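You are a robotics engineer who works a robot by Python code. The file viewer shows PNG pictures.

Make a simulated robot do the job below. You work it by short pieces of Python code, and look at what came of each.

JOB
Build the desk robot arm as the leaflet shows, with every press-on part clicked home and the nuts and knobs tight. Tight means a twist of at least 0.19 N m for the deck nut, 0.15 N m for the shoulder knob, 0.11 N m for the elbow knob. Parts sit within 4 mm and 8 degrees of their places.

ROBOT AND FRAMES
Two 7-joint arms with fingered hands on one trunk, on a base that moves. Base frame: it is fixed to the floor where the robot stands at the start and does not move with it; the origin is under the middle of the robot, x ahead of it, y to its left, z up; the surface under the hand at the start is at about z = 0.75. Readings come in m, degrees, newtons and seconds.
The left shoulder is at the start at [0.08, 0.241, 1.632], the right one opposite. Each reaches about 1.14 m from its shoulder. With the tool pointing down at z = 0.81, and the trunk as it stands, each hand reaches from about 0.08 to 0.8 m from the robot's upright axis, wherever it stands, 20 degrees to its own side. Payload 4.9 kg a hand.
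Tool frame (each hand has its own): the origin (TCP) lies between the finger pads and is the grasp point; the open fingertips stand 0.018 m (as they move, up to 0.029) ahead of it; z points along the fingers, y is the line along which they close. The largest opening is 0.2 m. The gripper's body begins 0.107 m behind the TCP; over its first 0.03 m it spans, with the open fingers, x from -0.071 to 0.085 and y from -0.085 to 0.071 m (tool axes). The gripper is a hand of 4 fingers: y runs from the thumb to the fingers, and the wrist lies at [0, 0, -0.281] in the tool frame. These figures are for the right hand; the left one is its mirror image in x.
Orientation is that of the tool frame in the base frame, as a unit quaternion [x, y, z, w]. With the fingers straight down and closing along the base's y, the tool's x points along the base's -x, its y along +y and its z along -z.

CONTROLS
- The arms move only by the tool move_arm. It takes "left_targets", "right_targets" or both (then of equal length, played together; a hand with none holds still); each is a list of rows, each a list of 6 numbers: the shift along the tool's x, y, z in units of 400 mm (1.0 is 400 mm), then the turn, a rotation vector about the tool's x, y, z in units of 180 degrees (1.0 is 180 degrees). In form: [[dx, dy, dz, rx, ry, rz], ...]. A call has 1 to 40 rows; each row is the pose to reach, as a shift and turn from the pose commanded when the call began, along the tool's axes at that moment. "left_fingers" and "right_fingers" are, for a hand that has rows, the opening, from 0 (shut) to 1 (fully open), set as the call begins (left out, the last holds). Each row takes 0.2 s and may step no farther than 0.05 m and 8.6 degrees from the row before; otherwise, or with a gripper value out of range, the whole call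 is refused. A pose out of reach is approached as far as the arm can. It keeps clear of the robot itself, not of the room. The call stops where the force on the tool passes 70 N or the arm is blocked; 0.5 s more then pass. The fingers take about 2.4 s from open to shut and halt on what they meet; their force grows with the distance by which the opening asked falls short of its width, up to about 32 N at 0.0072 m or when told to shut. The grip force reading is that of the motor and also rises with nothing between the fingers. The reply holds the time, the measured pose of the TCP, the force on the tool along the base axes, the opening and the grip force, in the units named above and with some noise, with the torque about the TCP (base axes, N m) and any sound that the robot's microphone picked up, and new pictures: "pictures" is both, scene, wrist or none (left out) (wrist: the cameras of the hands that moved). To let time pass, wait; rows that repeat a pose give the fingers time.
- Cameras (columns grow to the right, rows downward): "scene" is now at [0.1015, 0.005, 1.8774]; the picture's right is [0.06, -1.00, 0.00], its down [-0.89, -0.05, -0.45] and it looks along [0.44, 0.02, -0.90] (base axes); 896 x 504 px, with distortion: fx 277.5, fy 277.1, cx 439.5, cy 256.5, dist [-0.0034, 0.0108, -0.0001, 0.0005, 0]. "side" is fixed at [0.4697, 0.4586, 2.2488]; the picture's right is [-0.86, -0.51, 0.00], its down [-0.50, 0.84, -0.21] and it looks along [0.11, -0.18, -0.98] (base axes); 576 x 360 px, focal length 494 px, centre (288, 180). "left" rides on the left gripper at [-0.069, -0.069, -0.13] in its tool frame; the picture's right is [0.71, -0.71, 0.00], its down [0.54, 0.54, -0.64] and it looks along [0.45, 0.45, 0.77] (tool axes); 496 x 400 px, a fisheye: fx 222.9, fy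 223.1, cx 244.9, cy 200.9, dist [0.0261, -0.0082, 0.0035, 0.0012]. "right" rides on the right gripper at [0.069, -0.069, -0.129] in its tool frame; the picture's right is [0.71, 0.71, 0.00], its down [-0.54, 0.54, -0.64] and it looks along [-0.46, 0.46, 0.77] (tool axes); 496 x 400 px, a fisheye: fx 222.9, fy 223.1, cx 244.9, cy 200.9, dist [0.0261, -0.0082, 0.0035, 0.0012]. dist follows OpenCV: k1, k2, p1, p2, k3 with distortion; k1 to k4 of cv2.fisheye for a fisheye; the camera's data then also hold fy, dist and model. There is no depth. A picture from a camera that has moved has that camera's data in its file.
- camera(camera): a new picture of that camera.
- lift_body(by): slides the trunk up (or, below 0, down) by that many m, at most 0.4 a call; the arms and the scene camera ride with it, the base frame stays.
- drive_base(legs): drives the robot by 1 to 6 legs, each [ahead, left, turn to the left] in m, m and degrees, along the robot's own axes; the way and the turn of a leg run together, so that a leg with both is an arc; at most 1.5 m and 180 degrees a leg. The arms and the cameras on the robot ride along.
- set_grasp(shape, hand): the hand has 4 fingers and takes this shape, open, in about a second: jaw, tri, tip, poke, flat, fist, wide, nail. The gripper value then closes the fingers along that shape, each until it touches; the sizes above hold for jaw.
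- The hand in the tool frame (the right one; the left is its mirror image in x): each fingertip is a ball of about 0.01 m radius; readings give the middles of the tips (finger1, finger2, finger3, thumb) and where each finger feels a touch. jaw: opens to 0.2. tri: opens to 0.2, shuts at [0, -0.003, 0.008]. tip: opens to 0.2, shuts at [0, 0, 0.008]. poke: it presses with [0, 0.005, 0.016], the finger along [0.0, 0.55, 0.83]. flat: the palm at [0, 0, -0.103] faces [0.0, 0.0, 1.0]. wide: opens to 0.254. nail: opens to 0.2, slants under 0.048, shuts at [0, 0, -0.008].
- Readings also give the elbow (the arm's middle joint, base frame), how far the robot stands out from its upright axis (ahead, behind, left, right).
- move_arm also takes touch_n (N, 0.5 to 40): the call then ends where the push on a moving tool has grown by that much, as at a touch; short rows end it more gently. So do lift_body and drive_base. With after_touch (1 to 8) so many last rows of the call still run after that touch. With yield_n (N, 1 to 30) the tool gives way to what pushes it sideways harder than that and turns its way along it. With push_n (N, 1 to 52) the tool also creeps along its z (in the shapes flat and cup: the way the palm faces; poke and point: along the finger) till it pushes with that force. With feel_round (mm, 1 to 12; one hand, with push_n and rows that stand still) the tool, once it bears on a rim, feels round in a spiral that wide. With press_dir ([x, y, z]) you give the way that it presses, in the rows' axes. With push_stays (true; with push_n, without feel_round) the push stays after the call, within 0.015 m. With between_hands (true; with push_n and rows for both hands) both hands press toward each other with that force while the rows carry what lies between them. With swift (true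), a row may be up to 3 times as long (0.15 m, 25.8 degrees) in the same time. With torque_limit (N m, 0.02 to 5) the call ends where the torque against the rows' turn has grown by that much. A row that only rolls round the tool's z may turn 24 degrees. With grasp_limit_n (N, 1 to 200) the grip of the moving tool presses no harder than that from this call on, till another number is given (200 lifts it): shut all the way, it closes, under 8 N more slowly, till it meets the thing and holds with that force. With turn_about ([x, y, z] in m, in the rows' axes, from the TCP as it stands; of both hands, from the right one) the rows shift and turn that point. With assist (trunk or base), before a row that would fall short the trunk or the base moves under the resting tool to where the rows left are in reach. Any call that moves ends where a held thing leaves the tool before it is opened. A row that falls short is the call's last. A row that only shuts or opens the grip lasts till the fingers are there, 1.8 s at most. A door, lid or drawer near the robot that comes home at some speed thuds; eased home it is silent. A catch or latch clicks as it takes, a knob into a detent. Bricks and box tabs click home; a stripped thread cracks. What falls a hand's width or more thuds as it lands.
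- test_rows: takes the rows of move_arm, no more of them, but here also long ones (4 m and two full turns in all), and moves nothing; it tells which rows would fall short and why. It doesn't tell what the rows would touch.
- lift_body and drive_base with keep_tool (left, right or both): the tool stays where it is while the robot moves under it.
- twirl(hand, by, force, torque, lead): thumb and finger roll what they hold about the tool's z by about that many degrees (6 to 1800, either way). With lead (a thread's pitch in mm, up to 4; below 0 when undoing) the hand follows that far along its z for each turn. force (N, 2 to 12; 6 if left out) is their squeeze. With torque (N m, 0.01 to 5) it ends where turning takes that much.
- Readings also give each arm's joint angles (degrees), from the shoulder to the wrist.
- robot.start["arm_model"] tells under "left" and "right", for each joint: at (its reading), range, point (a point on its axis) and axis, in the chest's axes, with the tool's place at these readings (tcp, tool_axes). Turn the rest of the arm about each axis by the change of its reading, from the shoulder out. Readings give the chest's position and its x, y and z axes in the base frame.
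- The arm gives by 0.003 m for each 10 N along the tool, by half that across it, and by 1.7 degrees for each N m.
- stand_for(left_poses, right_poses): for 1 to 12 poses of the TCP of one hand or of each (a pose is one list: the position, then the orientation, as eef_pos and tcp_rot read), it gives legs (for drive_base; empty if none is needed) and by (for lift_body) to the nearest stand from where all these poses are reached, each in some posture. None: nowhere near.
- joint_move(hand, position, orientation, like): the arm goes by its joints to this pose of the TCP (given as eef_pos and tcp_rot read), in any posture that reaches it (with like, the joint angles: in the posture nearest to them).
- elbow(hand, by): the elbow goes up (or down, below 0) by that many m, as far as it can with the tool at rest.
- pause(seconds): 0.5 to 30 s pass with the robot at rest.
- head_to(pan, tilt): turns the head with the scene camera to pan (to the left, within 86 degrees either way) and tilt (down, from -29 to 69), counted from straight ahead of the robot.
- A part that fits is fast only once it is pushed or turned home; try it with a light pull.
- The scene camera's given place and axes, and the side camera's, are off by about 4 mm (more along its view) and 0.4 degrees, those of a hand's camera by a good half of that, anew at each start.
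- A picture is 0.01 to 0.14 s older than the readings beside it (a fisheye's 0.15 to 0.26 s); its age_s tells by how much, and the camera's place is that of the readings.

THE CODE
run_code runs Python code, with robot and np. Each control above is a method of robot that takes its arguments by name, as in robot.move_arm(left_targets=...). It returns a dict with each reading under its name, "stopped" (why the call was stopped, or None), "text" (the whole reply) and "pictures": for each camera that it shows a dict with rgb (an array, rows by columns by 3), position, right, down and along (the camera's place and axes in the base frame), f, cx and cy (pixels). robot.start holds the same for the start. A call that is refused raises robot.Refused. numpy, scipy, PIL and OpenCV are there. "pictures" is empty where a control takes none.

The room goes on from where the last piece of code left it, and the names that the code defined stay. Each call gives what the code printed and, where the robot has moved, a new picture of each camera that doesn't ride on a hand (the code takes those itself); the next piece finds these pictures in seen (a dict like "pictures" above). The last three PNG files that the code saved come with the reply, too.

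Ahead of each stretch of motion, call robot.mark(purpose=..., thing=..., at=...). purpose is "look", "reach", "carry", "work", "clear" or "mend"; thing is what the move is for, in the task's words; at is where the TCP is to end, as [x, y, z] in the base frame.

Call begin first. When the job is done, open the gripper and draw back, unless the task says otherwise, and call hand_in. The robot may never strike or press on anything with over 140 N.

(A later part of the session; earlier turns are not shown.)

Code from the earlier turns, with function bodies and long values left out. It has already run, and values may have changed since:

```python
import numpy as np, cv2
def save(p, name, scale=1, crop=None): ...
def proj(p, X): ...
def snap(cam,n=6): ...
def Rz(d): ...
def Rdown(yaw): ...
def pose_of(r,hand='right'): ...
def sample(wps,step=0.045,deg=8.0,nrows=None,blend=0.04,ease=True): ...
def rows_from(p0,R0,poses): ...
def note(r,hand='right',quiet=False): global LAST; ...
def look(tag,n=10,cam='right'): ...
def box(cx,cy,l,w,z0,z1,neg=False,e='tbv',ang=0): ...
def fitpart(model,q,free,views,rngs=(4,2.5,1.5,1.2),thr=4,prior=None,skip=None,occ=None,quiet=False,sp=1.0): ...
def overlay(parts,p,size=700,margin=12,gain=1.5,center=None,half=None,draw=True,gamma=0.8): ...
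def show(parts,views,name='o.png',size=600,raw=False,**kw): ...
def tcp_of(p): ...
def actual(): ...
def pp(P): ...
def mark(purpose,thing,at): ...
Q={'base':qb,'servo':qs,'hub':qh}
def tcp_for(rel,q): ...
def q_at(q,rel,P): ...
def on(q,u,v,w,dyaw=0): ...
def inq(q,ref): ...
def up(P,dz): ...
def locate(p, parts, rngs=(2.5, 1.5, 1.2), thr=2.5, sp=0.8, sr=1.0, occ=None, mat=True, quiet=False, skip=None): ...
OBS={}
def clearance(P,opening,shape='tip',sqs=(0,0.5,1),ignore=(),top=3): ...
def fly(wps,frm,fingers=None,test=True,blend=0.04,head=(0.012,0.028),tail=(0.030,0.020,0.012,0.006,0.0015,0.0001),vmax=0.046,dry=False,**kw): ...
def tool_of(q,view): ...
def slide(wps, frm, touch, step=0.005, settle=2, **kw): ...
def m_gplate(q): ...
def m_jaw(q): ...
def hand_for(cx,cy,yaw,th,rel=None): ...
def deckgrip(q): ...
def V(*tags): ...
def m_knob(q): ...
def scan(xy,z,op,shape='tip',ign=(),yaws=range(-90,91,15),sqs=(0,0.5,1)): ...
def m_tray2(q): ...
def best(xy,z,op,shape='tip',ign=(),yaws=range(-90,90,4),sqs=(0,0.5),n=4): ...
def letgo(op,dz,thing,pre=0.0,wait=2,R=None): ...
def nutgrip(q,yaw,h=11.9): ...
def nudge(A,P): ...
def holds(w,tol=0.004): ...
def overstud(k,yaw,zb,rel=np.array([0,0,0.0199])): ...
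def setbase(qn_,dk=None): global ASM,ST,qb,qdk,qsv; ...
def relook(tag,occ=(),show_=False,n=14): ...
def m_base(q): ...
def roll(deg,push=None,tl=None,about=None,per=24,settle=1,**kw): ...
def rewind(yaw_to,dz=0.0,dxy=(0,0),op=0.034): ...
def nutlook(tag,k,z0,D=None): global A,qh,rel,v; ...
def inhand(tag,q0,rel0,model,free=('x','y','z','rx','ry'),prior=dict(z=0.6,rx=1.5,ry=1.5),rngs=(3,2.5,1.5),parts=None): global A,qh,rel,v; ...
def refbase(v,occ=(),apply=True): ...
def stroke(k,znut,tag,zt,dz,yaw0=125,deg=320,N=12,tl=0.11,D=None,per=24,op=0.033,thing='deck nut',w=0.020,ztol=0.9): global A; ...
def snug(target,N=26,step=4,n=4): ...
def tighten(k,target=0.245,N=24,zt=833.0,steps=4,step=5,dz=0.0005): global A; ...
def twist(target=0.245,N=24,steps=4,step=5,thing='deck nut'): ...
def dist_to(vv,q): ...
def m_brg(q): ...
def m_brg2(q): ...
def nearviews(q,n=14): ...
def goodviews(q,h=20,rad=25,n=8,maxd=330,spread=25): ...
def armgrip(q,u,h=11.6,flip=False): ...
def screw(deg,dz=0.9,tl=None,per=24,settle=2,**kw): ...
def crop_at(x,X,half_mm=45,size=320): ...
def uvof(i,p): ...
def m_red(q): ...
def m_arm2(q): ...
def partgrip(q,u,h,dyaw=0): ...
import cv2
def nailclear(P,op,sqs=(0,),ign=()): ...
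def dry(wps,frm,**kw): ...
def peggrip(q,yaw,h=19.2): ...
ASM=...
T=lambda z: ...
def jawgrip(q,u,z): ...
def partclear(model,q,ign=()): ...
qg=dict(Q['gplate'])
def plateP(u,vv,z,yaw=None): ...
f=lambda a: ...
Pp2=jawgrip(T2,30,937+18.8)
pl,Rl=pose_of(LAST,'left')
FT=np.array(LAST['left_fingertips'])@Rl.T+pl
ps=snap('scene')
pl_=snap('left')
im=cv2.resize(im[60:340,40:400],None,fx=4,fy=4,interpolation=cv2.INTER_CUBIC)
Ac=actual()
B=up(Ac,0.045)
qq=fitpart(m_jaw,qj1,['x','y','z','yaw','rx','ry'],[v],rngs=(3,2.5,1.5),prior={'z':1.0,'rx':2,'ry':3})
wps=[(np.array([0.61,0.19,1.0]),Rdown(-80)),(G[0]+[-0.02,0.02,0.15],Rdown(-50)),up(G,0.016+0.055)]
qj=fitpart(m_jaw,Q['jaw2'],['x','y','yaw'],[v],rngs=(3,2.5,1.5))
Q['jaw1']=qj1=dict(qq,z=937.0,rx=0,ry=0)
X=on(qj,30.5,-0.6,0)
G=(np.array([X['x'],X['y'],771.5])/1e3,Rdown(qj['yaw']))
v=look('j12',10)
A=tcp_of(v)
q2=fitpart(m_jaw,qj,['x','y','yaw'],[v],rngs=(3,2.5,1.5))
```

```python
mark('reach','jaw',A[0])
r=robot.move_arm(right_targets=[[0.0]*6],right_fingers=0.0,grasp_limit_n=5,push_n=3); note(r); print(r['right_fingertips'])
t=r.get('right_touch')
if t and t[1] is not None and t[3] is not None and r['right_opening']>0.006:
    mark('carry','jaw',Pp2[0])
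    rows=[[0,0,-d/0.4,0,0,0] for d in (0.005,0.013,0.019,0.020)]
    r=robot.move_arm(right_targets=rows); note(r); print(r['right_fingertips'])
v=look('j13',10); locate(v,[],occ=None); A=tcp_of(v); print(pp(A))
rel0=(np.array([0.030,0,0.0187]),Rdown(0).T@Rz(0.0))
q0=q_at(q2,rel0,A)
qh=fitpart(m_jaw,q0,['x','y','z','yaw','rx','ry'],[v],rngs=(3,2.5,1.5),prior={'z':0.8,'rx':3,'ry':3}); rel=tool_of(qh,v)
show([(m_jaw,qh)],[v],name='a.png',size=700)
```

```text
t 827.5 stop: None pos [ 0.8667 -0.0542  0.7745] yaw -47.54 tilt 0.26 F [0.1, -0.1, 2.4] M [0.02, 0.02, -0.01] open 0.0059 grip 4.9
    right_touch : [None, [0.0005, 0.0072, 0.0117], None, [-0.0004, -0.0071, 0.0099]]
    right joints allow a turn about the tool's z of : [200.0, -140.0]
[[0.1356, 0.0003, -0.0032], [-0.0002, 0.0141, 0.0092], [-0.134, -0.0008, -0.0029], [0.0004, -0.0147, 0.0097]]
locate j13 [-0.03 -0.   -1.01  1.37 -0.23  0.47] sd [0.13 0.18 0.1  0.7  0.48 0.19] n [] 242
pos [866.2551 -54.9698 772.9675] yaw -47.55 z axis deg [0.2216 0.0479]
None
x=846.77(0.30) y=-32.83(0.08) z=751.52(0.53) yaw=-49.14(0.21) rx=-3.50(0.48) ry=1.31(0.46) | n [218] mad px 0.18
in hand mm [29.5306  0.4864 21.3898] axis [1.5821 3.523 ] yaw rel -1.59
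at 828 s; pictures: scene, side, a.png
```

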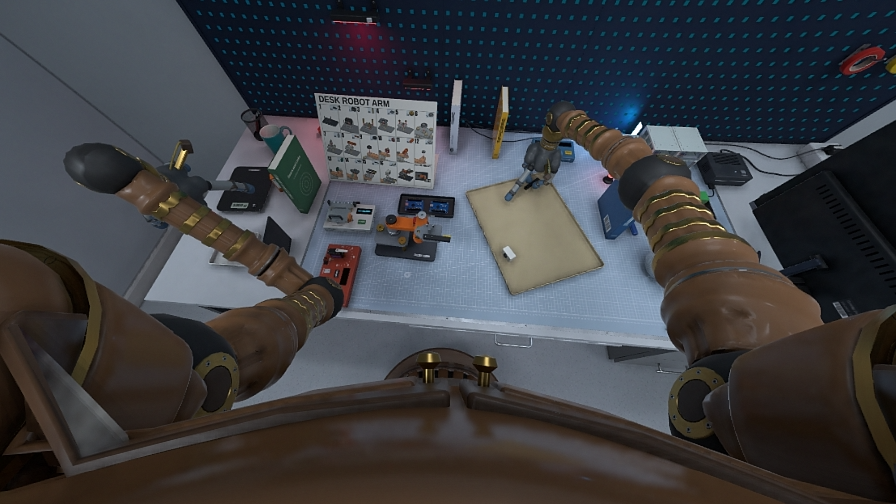

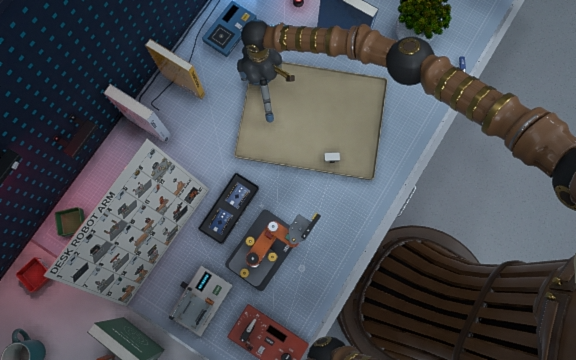

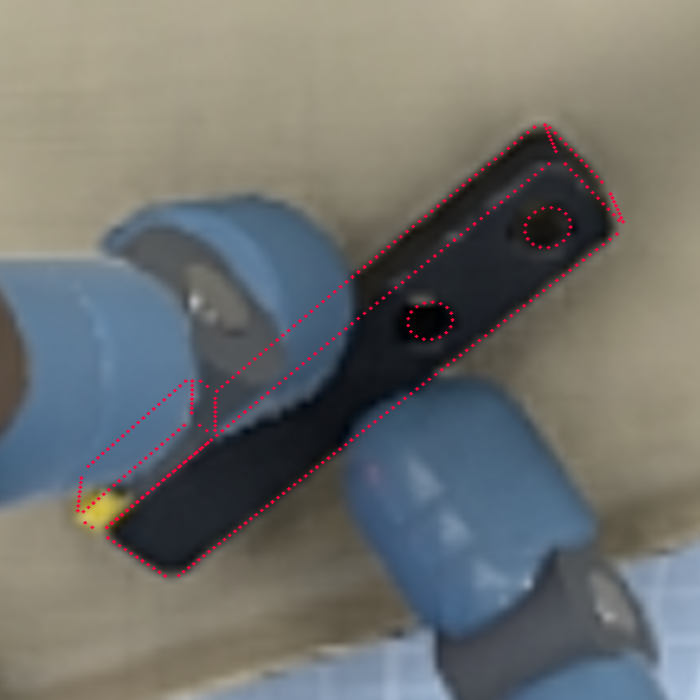

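```python
mark('carry','jaw',Pp2[0])
rows=[[0,0,-d/0.4,0,0,0] for d in (0.005,0.013,0.019,0.020)]
r=robot.move_arm(right_targets=rows); note(r); print(r['right_fingertips'])
v=look('j14',10); locate(v,[],occ=None); A=tcp_of(v); print(pp(A))
q0=q_at(q2,rel0,A)
qh=fitpart(m_jaw,q0,['x','y','z','yaw','rx','ry'],[v],rngs=(3,2.5,1.5),prior={'z':0.8,'rx':3,'ry':3}); rel=tool_of(qh,v)
show([(m_jaw,qh)],[v],name='a.png',size=700)
```

```text
t 828.8 stop: None pos [ 0.8651 -0.0552  0.7937] yaw -47.54 tilt 0.26 F [0.5, 0.1, -0.2] M [0.0, 0.0, 0.02] open 0.0058 grip 5.1
    right_touch : [None, [0.0004, 0.0061, 0.0105], None, [-0.0004, -0.0072, 0.0108]]
    right joints allow a turn about the tool's z of : [200.0, -140.0]
[[0.1228, -0.0007, 0.0033], [-0.0002, 0.0141, 0.0092], [-0.1207, 0.0007, 0.0043], [0.0004, -0.0147, 0.0097]]
locate j14 [ 0.38  0.19 -0.45  0.32  0.17  0.28] sd [0.14 0.17 0.1  0.68 0.45 0.18] n [] 270
pos [865.3809 -54.9155 792.6396] yaw -47.57 z axis deg [ 0.2259 -0.0047]
None
x=845.70(0.34) y=-33.20(0.09) z=769.73(0.62) yaw=-48.51(0.23) rx=-4.94(0.42) ry=3.52(0.43) | n [215] mad px 0.17
in hand mm [29.3637  0.0611 22.8324] axis [1.119  6.0782] yaw rel -0.94
at 829 s; pictures: scene, side, a.png
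```

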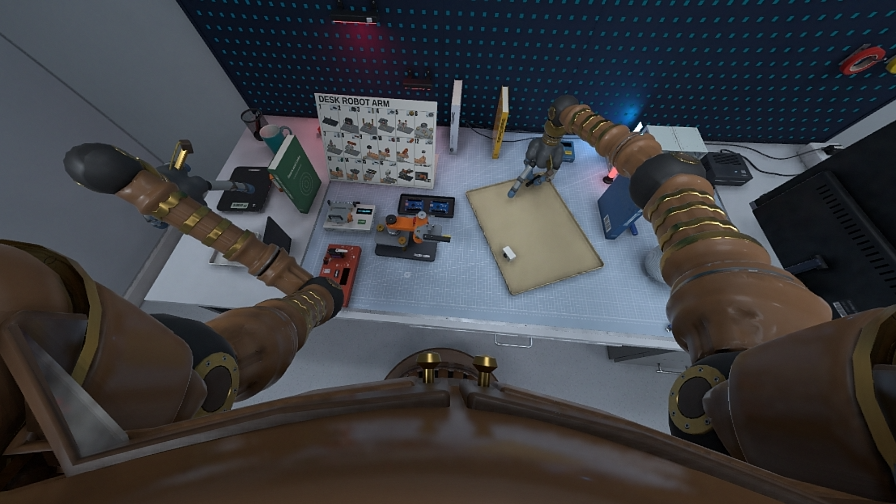

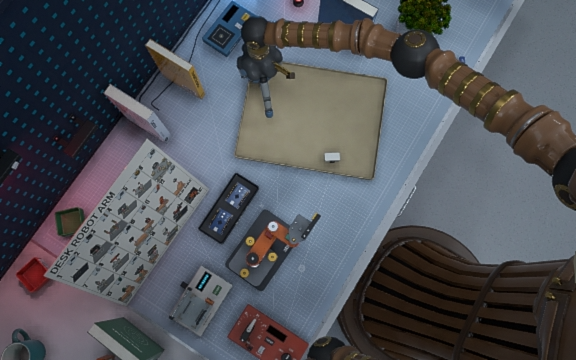

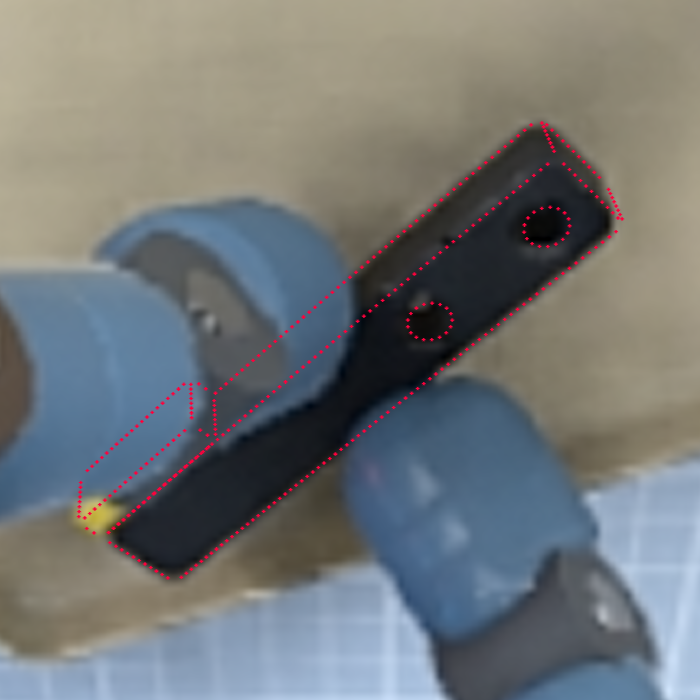

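```python
for t in ['j12','j13','j14']:
    w=V(t)[0]; P=tcp_of(w); q0=q_at(q2,(np.array([0.030,0,0.0193]),rel0[1]),P)
    qx=fitpart(m_jaw,q0,['x','y','yaw'],[w],rngs=(3,2.5,1.5),skip=lambda vi,i:i[0]==1); tool_of(qx,w)
ims=[overlay([(m_jaw,qh)],V(t)[0],size=520,center=proj(v,on(qh,28,0,5) and np.array([on(qh,28,0,5)[k] for k in 'xyz'])/1e3),half=52,draw=False,gain=2.4,gamma=0.7) for t in ['j12','j13','j14']]
save(np.hstack(ims),'a.png')
```

```text
x=846.78(0.06) y=-32.57(0.07) yaw=-47.64(0.07) | n [245] mad px 0.22
in hand mm [29.8627  0.6447 19.3016] axis [-0. -0.] yaw rel -0.08
x=845.78(0.05) y=-33.18(0.06) yaw=-47.84(0.08) | n [210] mad px 0.18
in hand mm [29.9373 -0.462  19.2985] axis [-0. -0.] yaw rel -0.29
x=844.08(0.06) y=-33.40(0.06) yaw=-47.55(0.09) | n [208] mad px 0.26
in hand mm [30.3038 -1.2579 19.2956] axis [0. 0.] yaw rel 0.01
at 829 s; pictures: a.png
```

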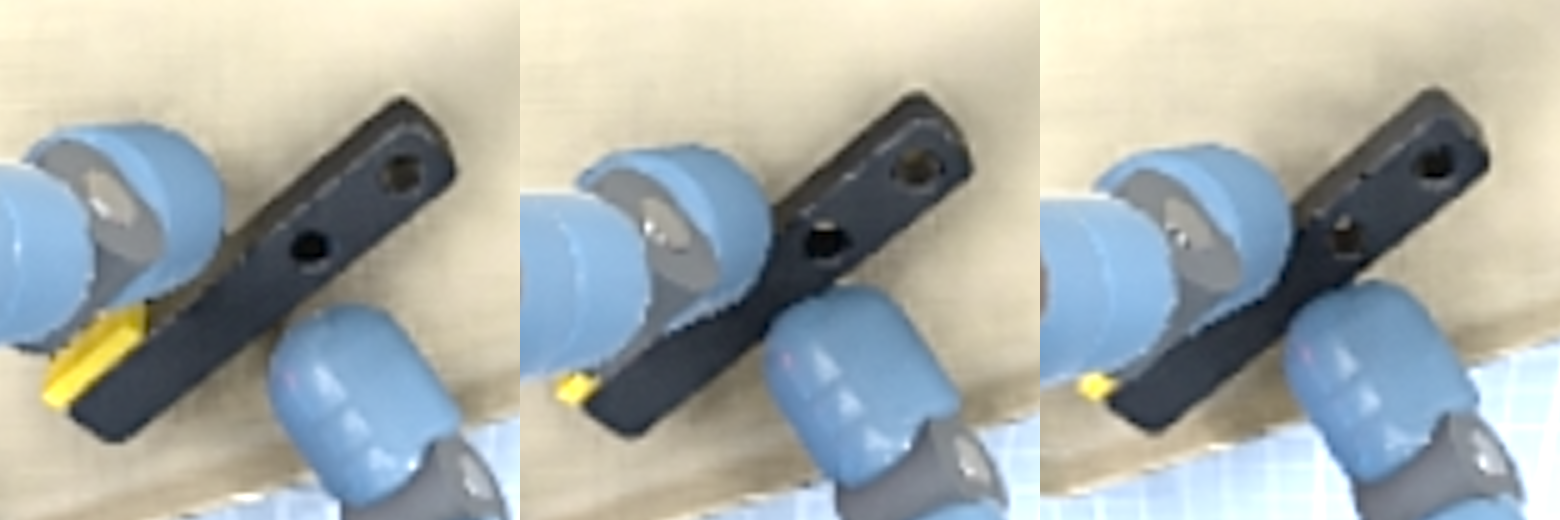

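```python
r=robot.pause(seconds=1.0); note(r); print(r['right_fingertips'])
v=look('j15',10); locate(v,[],occ=None); A=tcp_of(v)
q0=q_at(q2,(np.array([0.030,0,0.0193]),rel0[1]),A)
qx=fitpart(m_jaw,q0,['x','y','yaw'],[v],rngs=(3,2.5,1.5),skip=lambda vi,i:i[0]==1); tool_of(qx,v)
c=proj(V('j14')[0],np.array([on(qh,28,0,5)[k] for k in 'xyz'])/1e3)
ims=[overlay([(m_jaw,qh)],V(t)[0],size=600,center=c,half=52,draw=False,gain=2.4,gamma=0.7) for t in ['j14','j15']]
save(np.hstack(ims),'a.png')
```

```text
t 829.8 stop: None pos [ 0.8652 -0.0552  0.7937] yaw -47.54 tilt 0.26 F [0.2, -0.1, -0.3] M [-0.01, 0.02, -0.02] open 0.0058 grip 5.0
    left_mean force : [0.07, 0.18, -0.1]
    right_mean force : [0.15, 0.13, -0.16]
    right_touch : [None, [-0.0005, 0.0059, 0.0108], None, [0.0005, -0.0076, 0.0109]]
[[0.122, 0.0002, 0.0039], [-0.0002, 0.0141, 0.0092], [-0.1207, 0.0007, 0.0043], [0.0004, -0.0147, 0.0097]]
locate j15 [ 0.44  0.23 -0.47  0.6   0.6   0.56] sd [0.14 0.17 0.1  0.68 0.44 0.18] n [] 277
x=844.15(0.06) y=-33.34(0.06) yaw=-47.60(0.09) | n [207] mad px 0.28
in hand mm [30.2683 -1.2187 19.2956] axis [-0. -0.] yaw rel -0.04
at 830 s; pictures: scene, side, a.png
```

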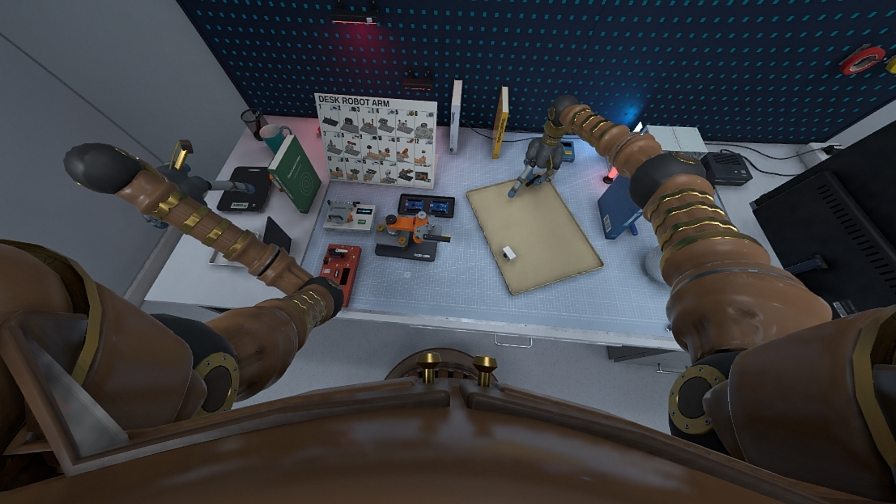

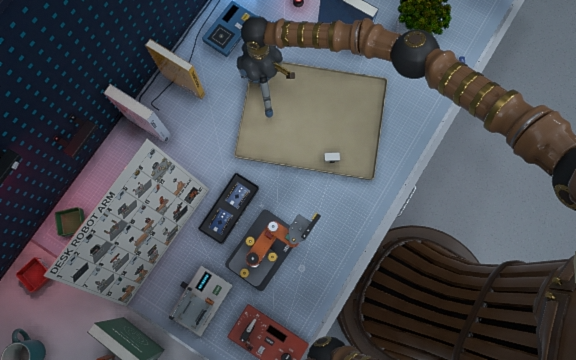

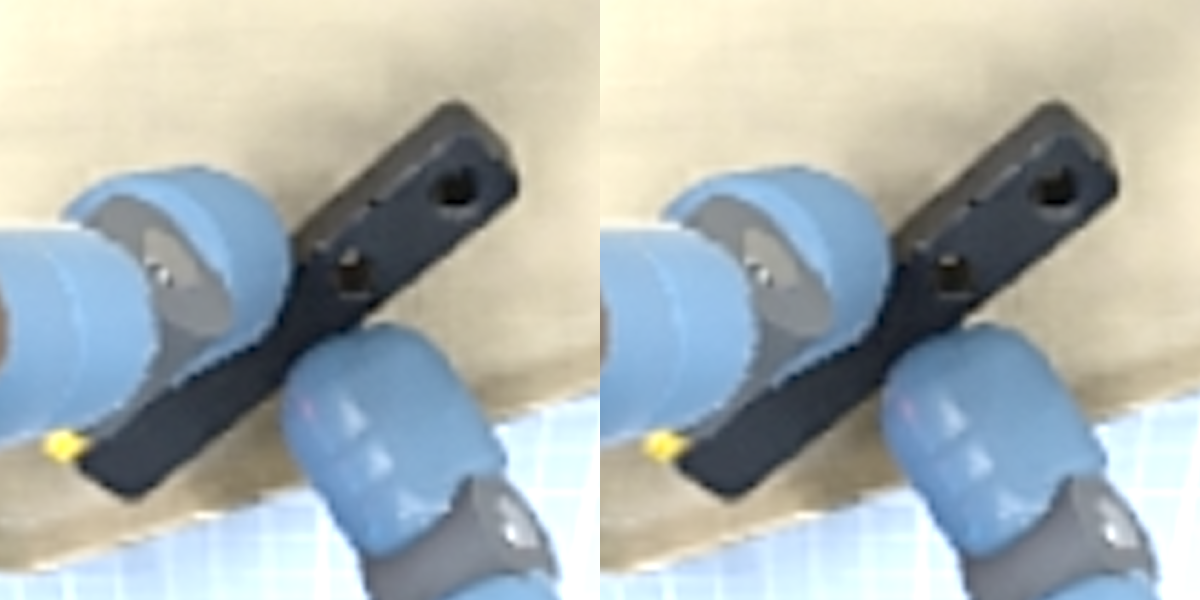

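```python
relp=(np.array([0.0300,-0.0008,0.0201]),Rdown(0).T@Rz(-0.1))
qT=dict(qh); qT.update(on(qg,22.8,19.06,7.8)); Pp=tcp_for(relp,qT); print(pp(Pp))
OBS.pop('jaw2',None)
wps=[(A[0]+[-0.02,0.015,0.09],Rdown(-50)),(np.array([0.64,0.16,1.012]),Rdown(-78)),(Pp[0]+[0.002,-0.003,0.052],Rdown(-90)),up(Pp,0.0155)]
poses=fly(wps,A,dry=True,blend=0.05,vmax=0.042)
print([clearance(P,0.009,sqs=(0.8,1),top=1)[0] for P in poses])
print([partclear(m_jaw,q_at(qh,relp,P)) for P in poses])
A0=actual()
C=plateP(31.7,0,972,89)
for name,seq in [('place',wps+[up(Pp,-0.003)]),('cam',[(np.array([0.544,0.052,0.82]),Rdown(-57)),(np.array([0.544,0.052,0.778]),Rdown(-57)),(np.array([0.544,0.052,0.95]),Rdown(0)),(np.array([0.52,0.25,1.02]),Rdown(80)),up(C,0.04),C])]:
    ps_=sample([A0]+seq,step=0.1,deg=20)
    print(name,len(ps_),robot.test_rows(right_targets=rows_from(A0[0],A0[1],ps_))['text'].split('\n')[0][:300])
```

```text
pos [532.0234 292.4983 957.1   ] yaw -91.40 z axis deg [0. 0.]
None
20 every row is in reach
right fingertips at the last pose, as now bent (base frame): [[0.533, 0.413, 0.969], [0.545, 0.291, 0.964], [0.528, 0.17, 0.969], [0.517, 0.291, 0.964]]
[('tray', (29.3, 2)), ('bluedev', (52.5, 3)), ('bluedev', (84.9, 3)), ('tray', (114.1, 3)), ('tray', (136.5, 3)), ('tray', (150.2, 1)), ('tray', (165.2, 1)), ('short', (150.8, 1)), ('gplate', (120.3, 1)), ('gplate', (100.3, 1)), ('knobE', (83.1, 1)), ('knobE', (71.6, 1)), ('gplate', (62.5, 1)), ('gplate', (57.5, 4)), ('gplate', (42.0, 4)), ('gplate', (23.8, 4)), ('gplate', (14.2, 4)), ('gplate', (10.3, 4)), ('gplate', (9.5, 4)), ('gplate', (9.4, 4))]
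[(28.0, 'tray'), (51.5, 'tray'), (89.1, 'tray'), (120.5, 'tray'), (144.0, 'tray'), (167.4, 'tray'), (177.5, 'tray'), (182.8, 'tray'), (193.2, 'gplate'), (160.2, 'gplate'), (127.5, 'gplate'), (94.8, 'gplate'), (66.5, 'gplate'), (47.3, 'gplate'), (35.4, 'gplate'), (18.9, 'gplate'), (10.3, 'gplate'), (9.1, 'gplate'), (8.1, 'gplate'), (8.1, 'gplate')]
place 8 every row is in reach
cam 13 every row is in reach
at 830 s; pictures: scene, side
```

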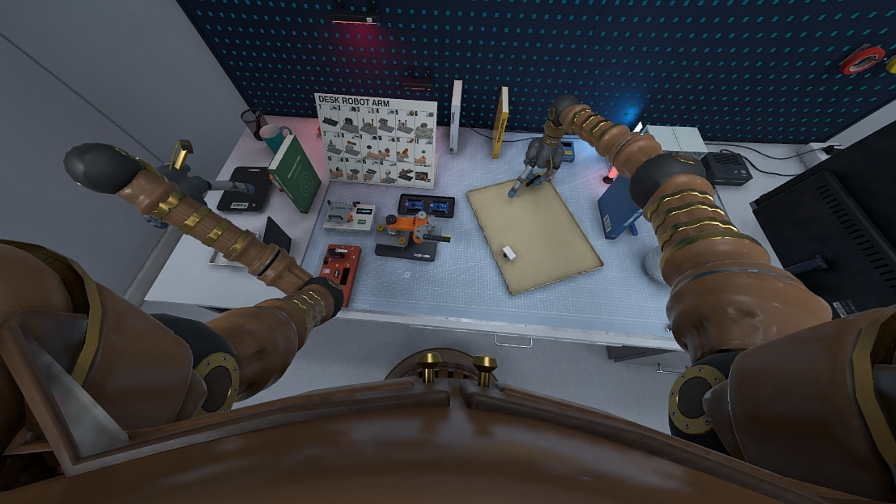

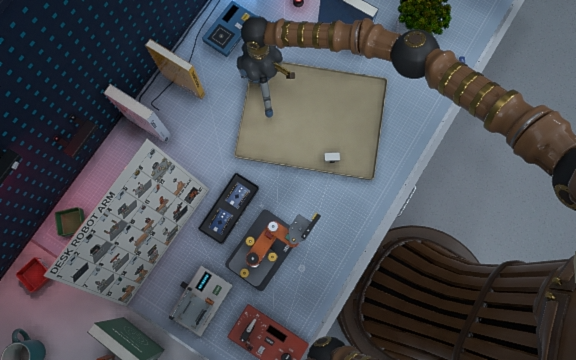

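```python
for t in ['j0','j1','j3','j10','j11','j15','nutC1','long1','gp1','short2']:
    r=V(t)[0]['read']; print(t,r['right_eef_pos'],r['right_elbow'],r['chest position'][2],r['right_joint angles'])
print(OBS['plant'][1],OBS['bluebook'][1])
```

```text
j0 [0.6311, 0.0839, 0.7763] [0.4119, -0.2243, 1.2327] 1.4228 [40.7, 67.0, -115.0, 91.1, 64.4, -67.8, -16.0]
j1 [0.6283, 0.0839, 0.7545] [0.4047, -0.2206, 1.2244] 1.4231 [40.7, 65.8, -116.1, 89.5, 63.5, -65.6, -15.9]
j3 [0.4926, 0.2916, 0.9545] [0.4609, -0.1247, 1.2329] 1.4223 [25.3, 65.6, -98.8, 116.0, 63.9, -92.9, 93.6]
j10 [0.5098, 0.3145, 0.9842] [0.4746, -0.0989, 1.2434] 1.4228 [21.4, 66.6, -94.0, 113.1, 66.5, -95.7, 92.9]
j11 [0.8657, -0.0553, 0.7901] [0.476, -0.1279, 1.208] 1.3697 [25.1, 69.3, -93.4, 39.4, 79.1, -71.9, -25.9]
j15 [0.8652, -0.0552, 0.7937] [0.4758, -0.134, 1.2094] 1.3696 [26.2, 69.2, -92.7, 41.4, 77.8, -72.3, -24.9]
nutC1 [0.4804, 0.0523, 0.7748] [0.2318, -0.2764, 1.1168] 1.4286 [68.9, 48.4, -118.5, 112.8, 40.9, -85.9, -152.1]
long1 [0.5266, -0.0215, 0.773] [0.1156, -0.0816, 0.9886] 1.4277 [92.1, 12.4, -97.9, 106.8, 12.7, -104.6, 81.9]
gp1 [0.6327, -0.1476, 0.7811] [0.3131, -0.3346, 1.2589] 1.4236 [61.1, 71.0, -117.3, 88.5, 69.4, -63.3, -40.9]
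short2 [0.5536, -0.1575, 0.79] [0.2063, -0.3541, 1.1995] 1.4268 [76.8, 61.4, -113.3, 101.1, 56.2, -75.3, 12.7]
{'x': 545, 'y': -470, 'z': 750, 'yaw': 0, 'L': 170, 'W': 170, 'H': 180} {'x': 722, 'y': -320, 'z': 750, 'yaw': -1, 'L': 176, 'W': 38, 'H': 240}
at 830 s; pictures: none, as the robot has not moved
```

```python
mark('carry','jaw',Pp[0])
fly(wps,A,blend=0.05,vmax=0.042,head=(0.008,0.020,0.034),tail=(0.030,0.020,0.012,0.006,0.002,0.0005,0.0001))
print(LAST['right_fingertips'])
ASM.append((m_jaw,qj1))
qh0=dict(qh)
v=look('j16',14); q0=q_at(qh,relp,tcp_of(v)); locate(v,ASM,occ=[(m_jaw,q0)]); A=tcp_of(v); print(pp(A))
q0=q_at(qh,relp,A)
qh=fitpart(m_jaw,q0,['x','y','yaw'],[v],rngs=(3,2.5,1.5),skip=lambda vi,i:i[0]==1); rel=tool_of(qh,v)
qh2=fitpart(m_jaw,q0,['x','y','z','yaw','rx','ry'],[v],rngs=(3,2.5,1.5),prior={'z':0.4,'rx':2,'ry':2},skip=lambda vi,i:i[0]==1); tool_of(qh2,v)
qg2=fitpart(m_gplate,qg,['x','y','yaw'],[v],rngs=(2.5,1.5,1.2),occ=[(m_jaw,qh),(m_jaw,qj1)]); print(inq(qh,qg2),inq(qh2,qg2))
show([(m_jaw,qh),(m_gplate,qg2)],[v],name='a.png',size=900)
show([(m_jaw,qh),(m_gplate,qg2)],[v],name='b.png',size=900,draw=False)
```

```text
t 834.9 stop: None pos [0.5293 0.2907 0.9742] yaw -90.97 tilt 0.11 F [-0.2, -1.1, -0.6] M [0.01, 0.01, 0.0] open 0.0057 grip 5.1
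    right_touch : [None, [-0.0009, 0.006, 0.0109], None, [-0.0007, -0.0061, 0.0109]]
    right joints allow a turn about the tool's z of : [90.0, -260.0]
[[0.122, 0.0002, 0.0039], [-0.0009, 0.0133, 0.0089], [-0.1207, 0.0007, 0.0043], [0.0004, -0.0147, 0.0097]]
locate j16 [0.67 0.46 1.44 1.95 0.3  0.91] sd [0.08 0.09 0.08 0.29 0.2  0.17] n [552, 494, 80, 152, 23, 59, 143, 259, 71, 198, 94, 379, 270] 635
pos [530.3868 291.3918 973.5896] yaw -91.19 z axis deg [-0.1     0.0246]
None
x=531.39(0.04) y=321.27(0.06) yaw=-93.61(0.08) | n [197] mad px 0.22
in hand mm [29.8852  0.4196 20.0978] axis [-0. -0.] yaw rel -2.43
x=531.61(0.12) y=321.15(0.09) z=953.37(0.23) yaw=-93.36(0.13) rx=0.42(0.22) ry=-1.44(0.52) | n [198] mad px 0.16
in hand mm [29.7658  0.6406 20.2338] axis [-0.4241 -1.5349] yaw rel -2.17
x=513.54(0.06) y=345.74(0.05) yaw=268.51(0.10) | n [391] mad px 0.33
[23.9947 18.4765 24.3028 -2.1223] [24.1128 18.698  24.1664 -1.8694]
at 835 s; pictures: scene, side, a.png, b.png
```

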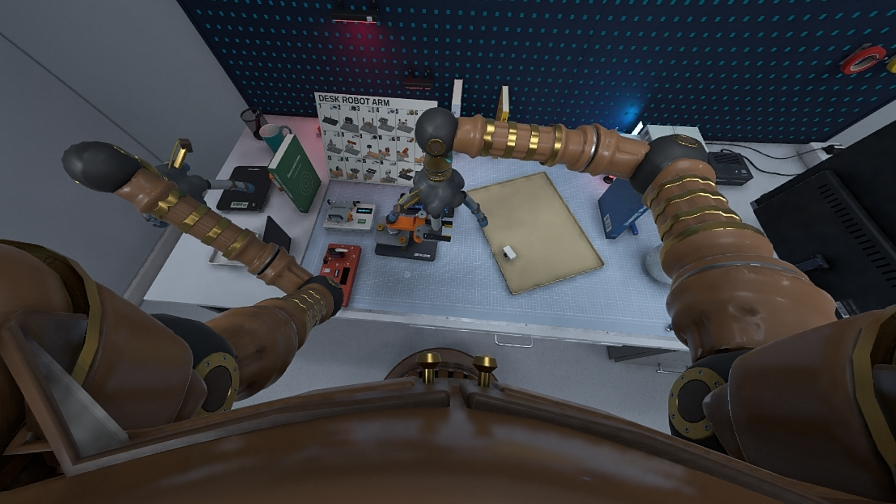

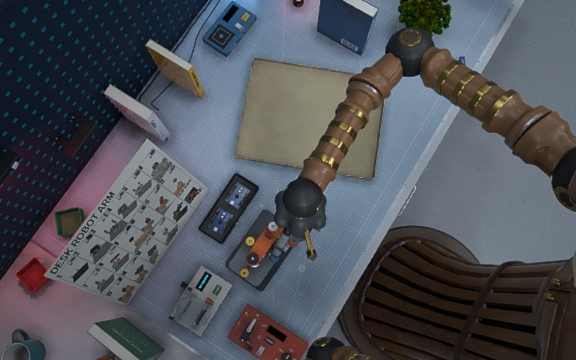

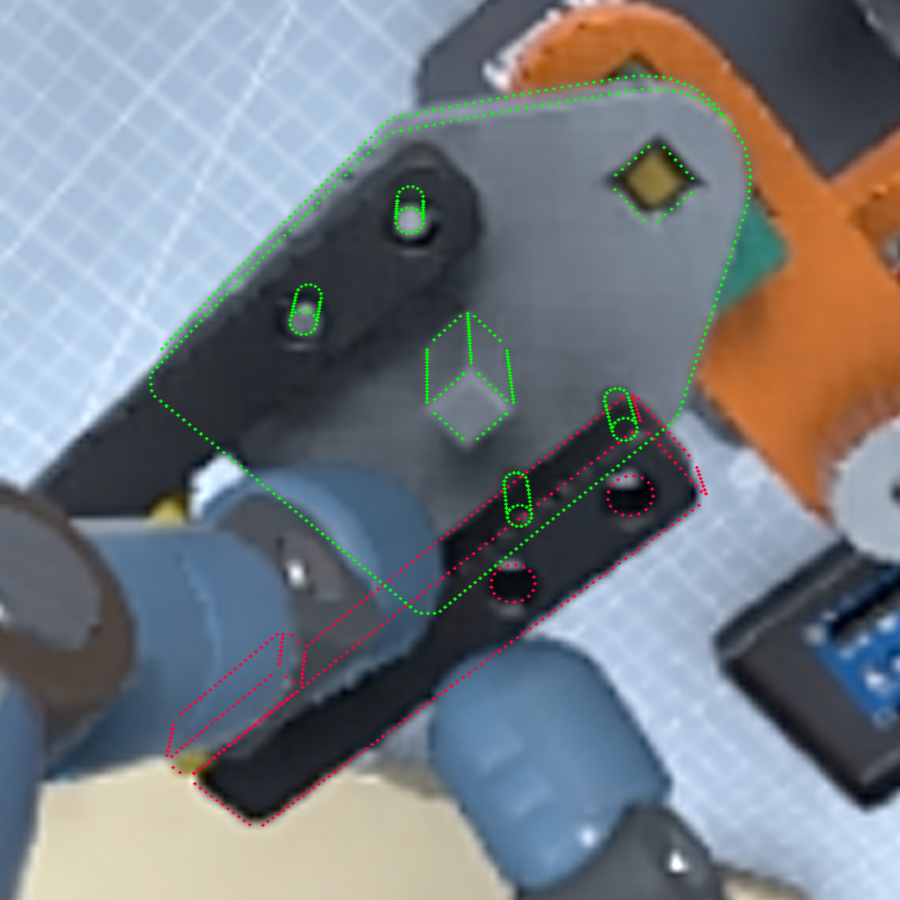

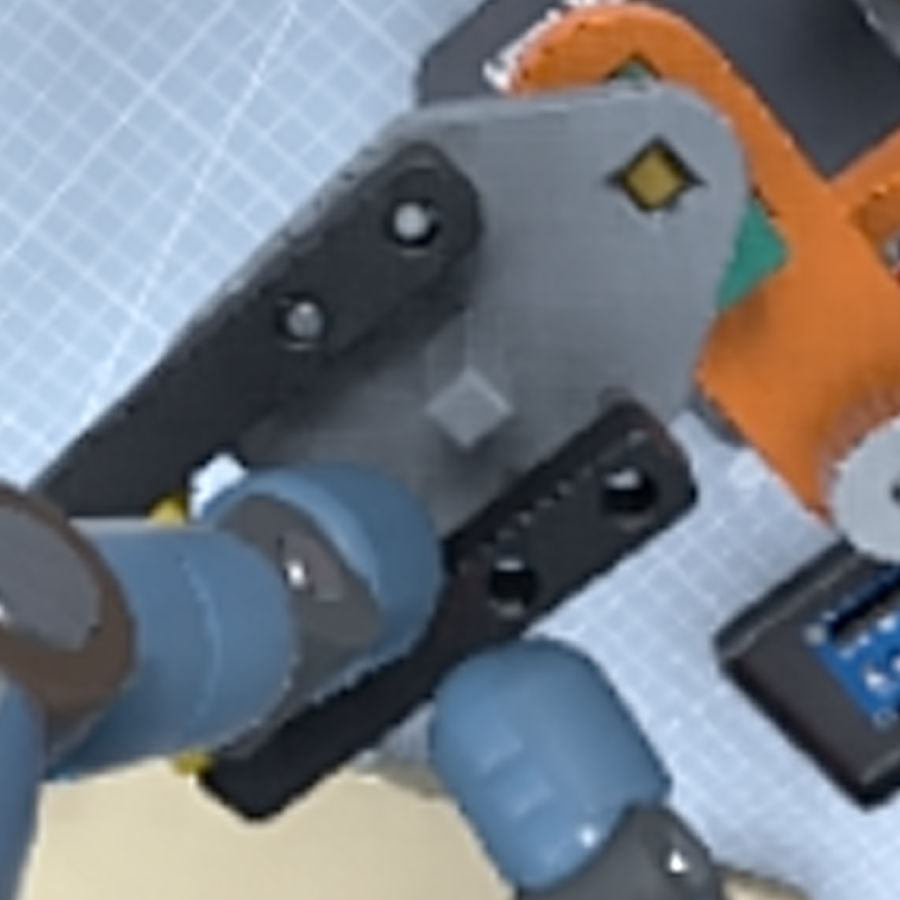

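```python
rel=(np.array([0.02983,0.0005,0.0201]),Rdown(0).T@Rz(-2.3))
qT=dict(qh); qT.update(on(qg2,22.8,19.06,7.8)); Pp=tcp_for(rel,qT); print(pp(Pp))
mark('work','jaw',Pp[0])
slide([up(Pp,0.0115),up(Pp,-0.0025)],A,3.0,step=0.004)
print(LAST['right_fingertips'])
v=look('j17',14); q0=q_at(qh,rel,tcp_of(v)); locate(v,ASM,occ=[(m_jaw,q0)]); A=tcp_of(v); print(pp(A))
q0=q_at(qh,rel,A)
qh2=fitpart(m_jaw,q0,['x','y','z','yaw','rx','ry'],[v],rngs=(3,2.5,1.5),prior={'z':0.6,'rx':3,'ry':3},skip=lambda vi,i:i[0]==1); tool_of(qh2,v); print(inq(qh2,qg2))
show([(m_jaw,qh2),(m_gplate,qg2)],[v],name='a.png',size=900,draw=False)
```

```text
pos [531.925  292.6155 957.1   ] yaw -89.19 z axis deg [0. 0.]
None
t 837.1 stop: stopped in row 7 (right hand): the force on the tool changed by as much as was asked; the commanded pose now lies on the row's line, as far along as the tool got pos [0.5321 0.2926 0.9566] yaw -89.19 tilt 0.32 F [-1.6, -0.7, 1.7] M [0.0, 0.01, -0.02] open 0.0073 grip 5.1
    right_touch : [None, [0.0, 0.0064, 0.0103], None, [-0.0002, -0.006, 0.0105]]
    right joints allow a turn about the tool's z of : [90.0, -260.0]
    stopped in row 7 (right hand) : the force on the tool changed by as much as was asked; the commanded pose now lies on the row's line, as far along as the tool got
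[[0.122, 0.0002, 0.0039], [-0.0003, 0.0143, 0.008], [-0.1207, 0.0007, 0.0043], [-0.0004, -0.0128, 0.0081]]
locate j17 [ 1.83 -0.63  0.55  2.3  -0.06 -0.22] sd [0.07 0.08 0.08 0.28 0.2  0.16] n [548, 473, 52, 150, 16, 15, 138, 216, 63, 199, 89, 418, 256] 626
pos [532.7789 291.8531 955.7721] yaw -89.22 z axis deg [ 0.2705 -0.0763]
None
x=532.42(0.18) y=321.76(0.11) z=935.45(0.32) yaw=-88.68(0.14) rx=0.08(0.24) ry=0.61(0.59) | n [200] mad px 0.19
in hand mm [29.9423 -0.047  20.2843] axis [-0.1649  0.8768] yaw rel 0.54
[23.4735 19.4947  6.246   2.8086]
at 837 s; pictures: scene, side, a.png
```

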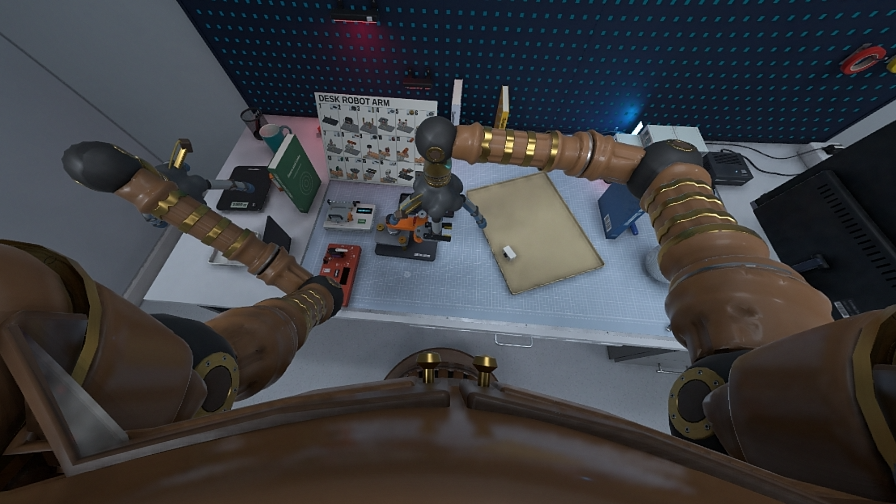

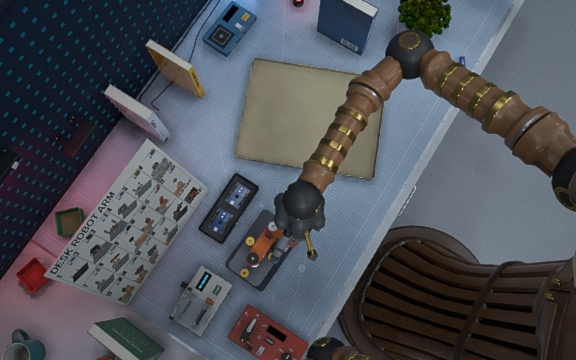

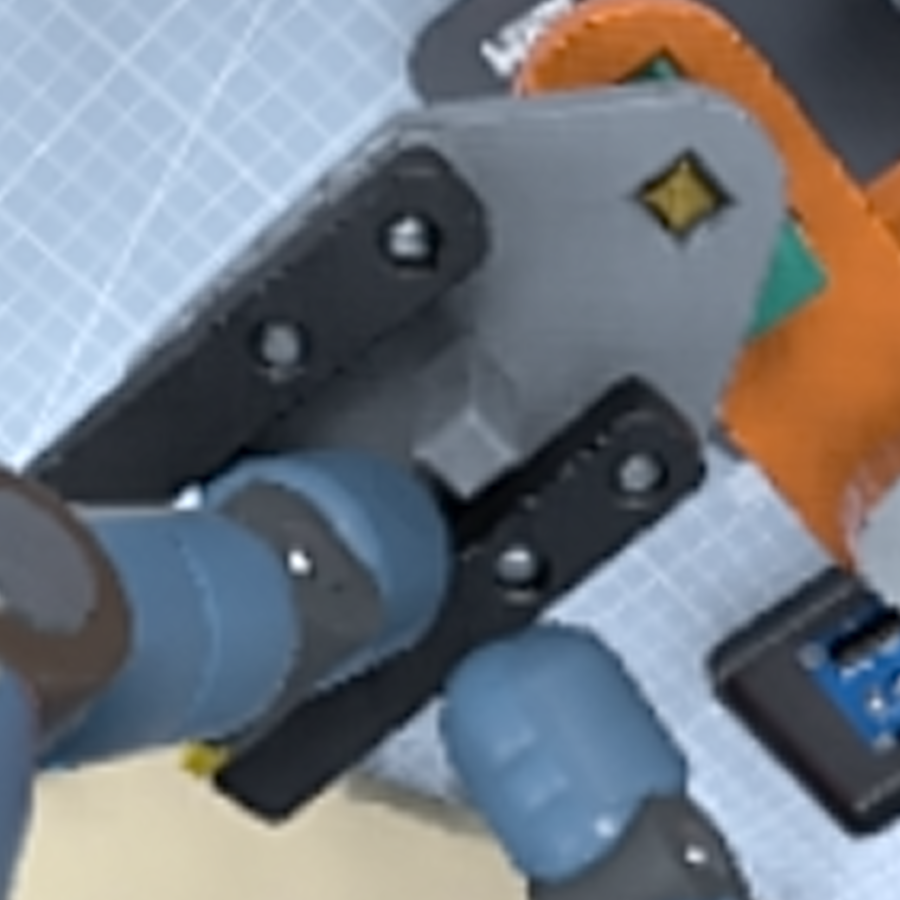

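```python
rel=(np.array([0.0299,0.0,0.0202]),Rdown(0).T@Rz(0.0))
qT=dict(qh); qT.update(on(qg2,23.0,19.2,7.8)); Pt=tcp_for(rel,qT); Pt[0][2]=A[0][2]; print(pp(Pt),pp(A))
mark('work','jaw',Pt[0])
row=rows_from(A[0],A[1],[Pt])[0]
r=robot.move_arm(right_targets=[[x*0.5 for x in row]]+[row]*5,push_n=9); note(r); print(r['right_fingertips'])
v=look('j18',14); q0=q_at(qh,rel,tcp_of(v)); locate(v,ASM,occ=[(m_jaw,q0)]); A=tcp_of(v); print(pp(A))
q0=dict(qT)
qh2=fitpart(m_jaw,q0,['x','y','z','yaw','rx','ry'],[v],rngs=(3,2.5,1.5),prior={'z':0.6,'rx':3,'ry':3},skip=lambda vi,i:i[0]==1); tool_of(qh2,v); print(inq(qh2,qg2))
show([(m_jaw,qh2),(m_gplate,qg2)],[v],name='a.png',size=900,draw=False)
```

```text
pos [531.3606 292.3561 955.7721] yaw -91.49 z axis deg [0. 0.]
pos [532.7789 291.8531 955.7721] yaw -89.22 z axis deg [ 0.2705 -0.0763]
None None
t 838.5 stop: None pos [0.5306 0.292  0.9541] yaw -91.30 tilt 0.11 F [0.4, -2.2, 8.5] M [-0.03, 0.02, 0.05] open 0.0064 grip 4.7
    left_mean force : [-0.09, 0.1, -0.22]
    right_mean force : [-0.24, -1.83, 8.66]
    right_touch : [None, [0.0001, 0.0077, 0.0089], None, [0.0027, -0.0081, 0.0124]]
    right joints allow a turn about the tool's z of : [90.0, -260.0]
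[[0.122, 0.0002, 0.0039], [0.0001, 0.0136, 0.0095], [-0.1207, 0.0007, 0.0043], [-0.0004, -0.0128, 0.0081]]
locate j18 [ 3.09 -0.62 -0.39  2.66  0.33  1.44] sd [0.08 0.08 0.08 0.29 0.2  0.17] n [540, 450, 76, 147, 17, 9, 132, 227, 70, 200, 90, 418, 251] 609
pos [531.7827 292.2087 954.7719] yaw -91.29 z axis deg [-0.0992 -0.1454]
None
x=531.84(0.31) y=322.23(0.19) z=936.04(0.62) yaw=270.85(0.20) rx=0.48(0.40) ry=-0.85(0.58) | n [204] mad px 0.22
in hand mm [30.0615 -0.59   18.6591] axis [-0.65  -0.938] yaw rel 2.14
[23.0253 18.901   6.8364  2.3415]
at 838 s; pictures: scene, side, a.png
```

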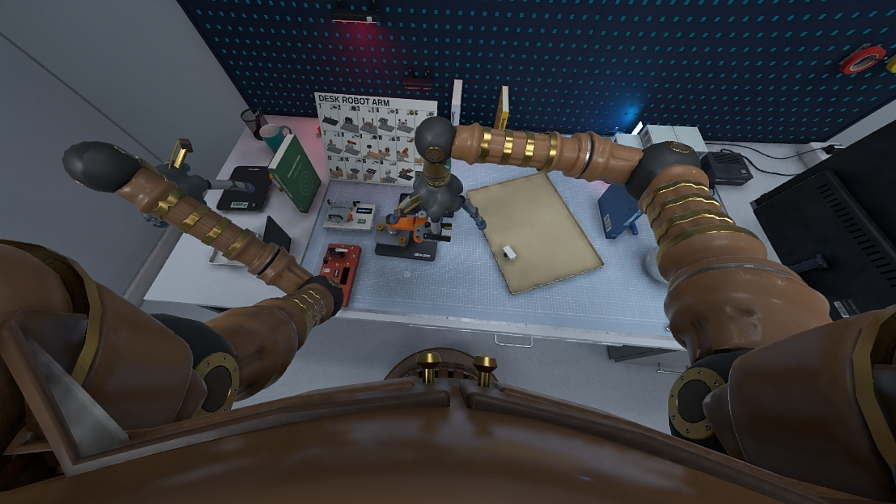

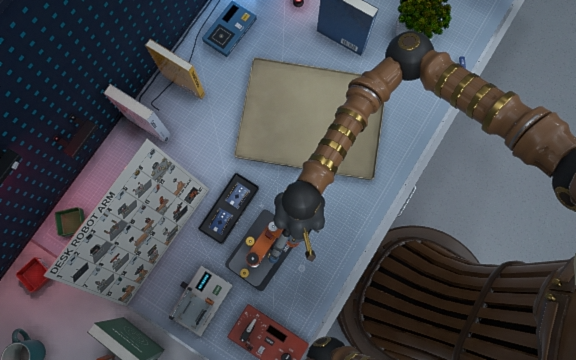

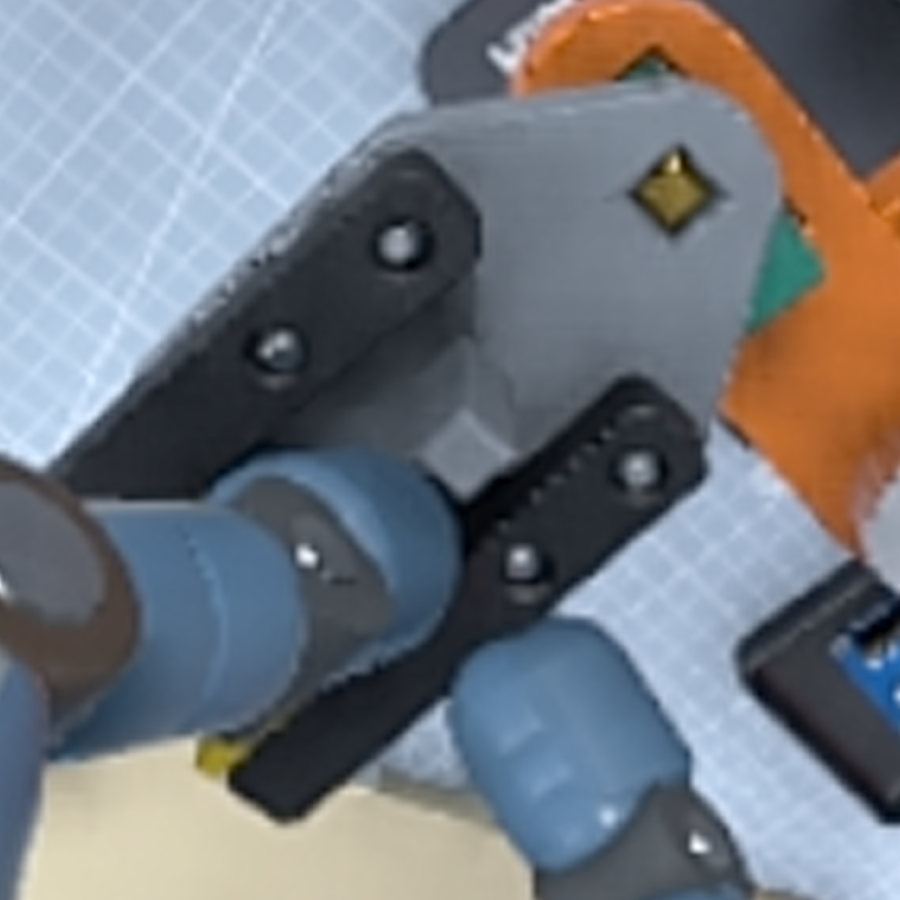

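```python
qj2=dict(Q['jaw2']); qj2.update(on(qg2,22.9,19.0,7.8,dyaw=2.3)); Q['jaw2']=qj2; OBS['jaw2']=(m_jaw,qj2)
def m_cam(q):
    # origin under the body's middle; +x is the way the lens looks
    S=[box(0,0,q['T'],q['W'],0,q['H'])]
    return S
qc=dict(x=544,y=52,z=753.8,yaw=122,T=22,W=42,H=28)
CV=V('j0','j1','j2','long0','long1','nutC0','nutC1','hub0','hub1','ke9')
qc=fitpart(m_cam,qc,['x','y','yaw','T','W','H'],CV,rngs=(6,4,2.5,1.5))
show([(m_cam,qc)],CV[:6],name='a.png',size=450,gain=1.1)
show([(m_cam,qc)],CV[6:]+V('j7','j10'),name='b.png',size=450,gain=1.1)
```

```text
x=545.58(0.02) y=51.95(0.01) yaw=122.97(0.05) T=23.64(0.03) W=45.35(0.04) H=23.93(0.08) | n [210, 203, 92, 71, 201, 200, 263, 215, 209, 220] mad px 0.28
at 838 s; pictures: a.png, b.png
```

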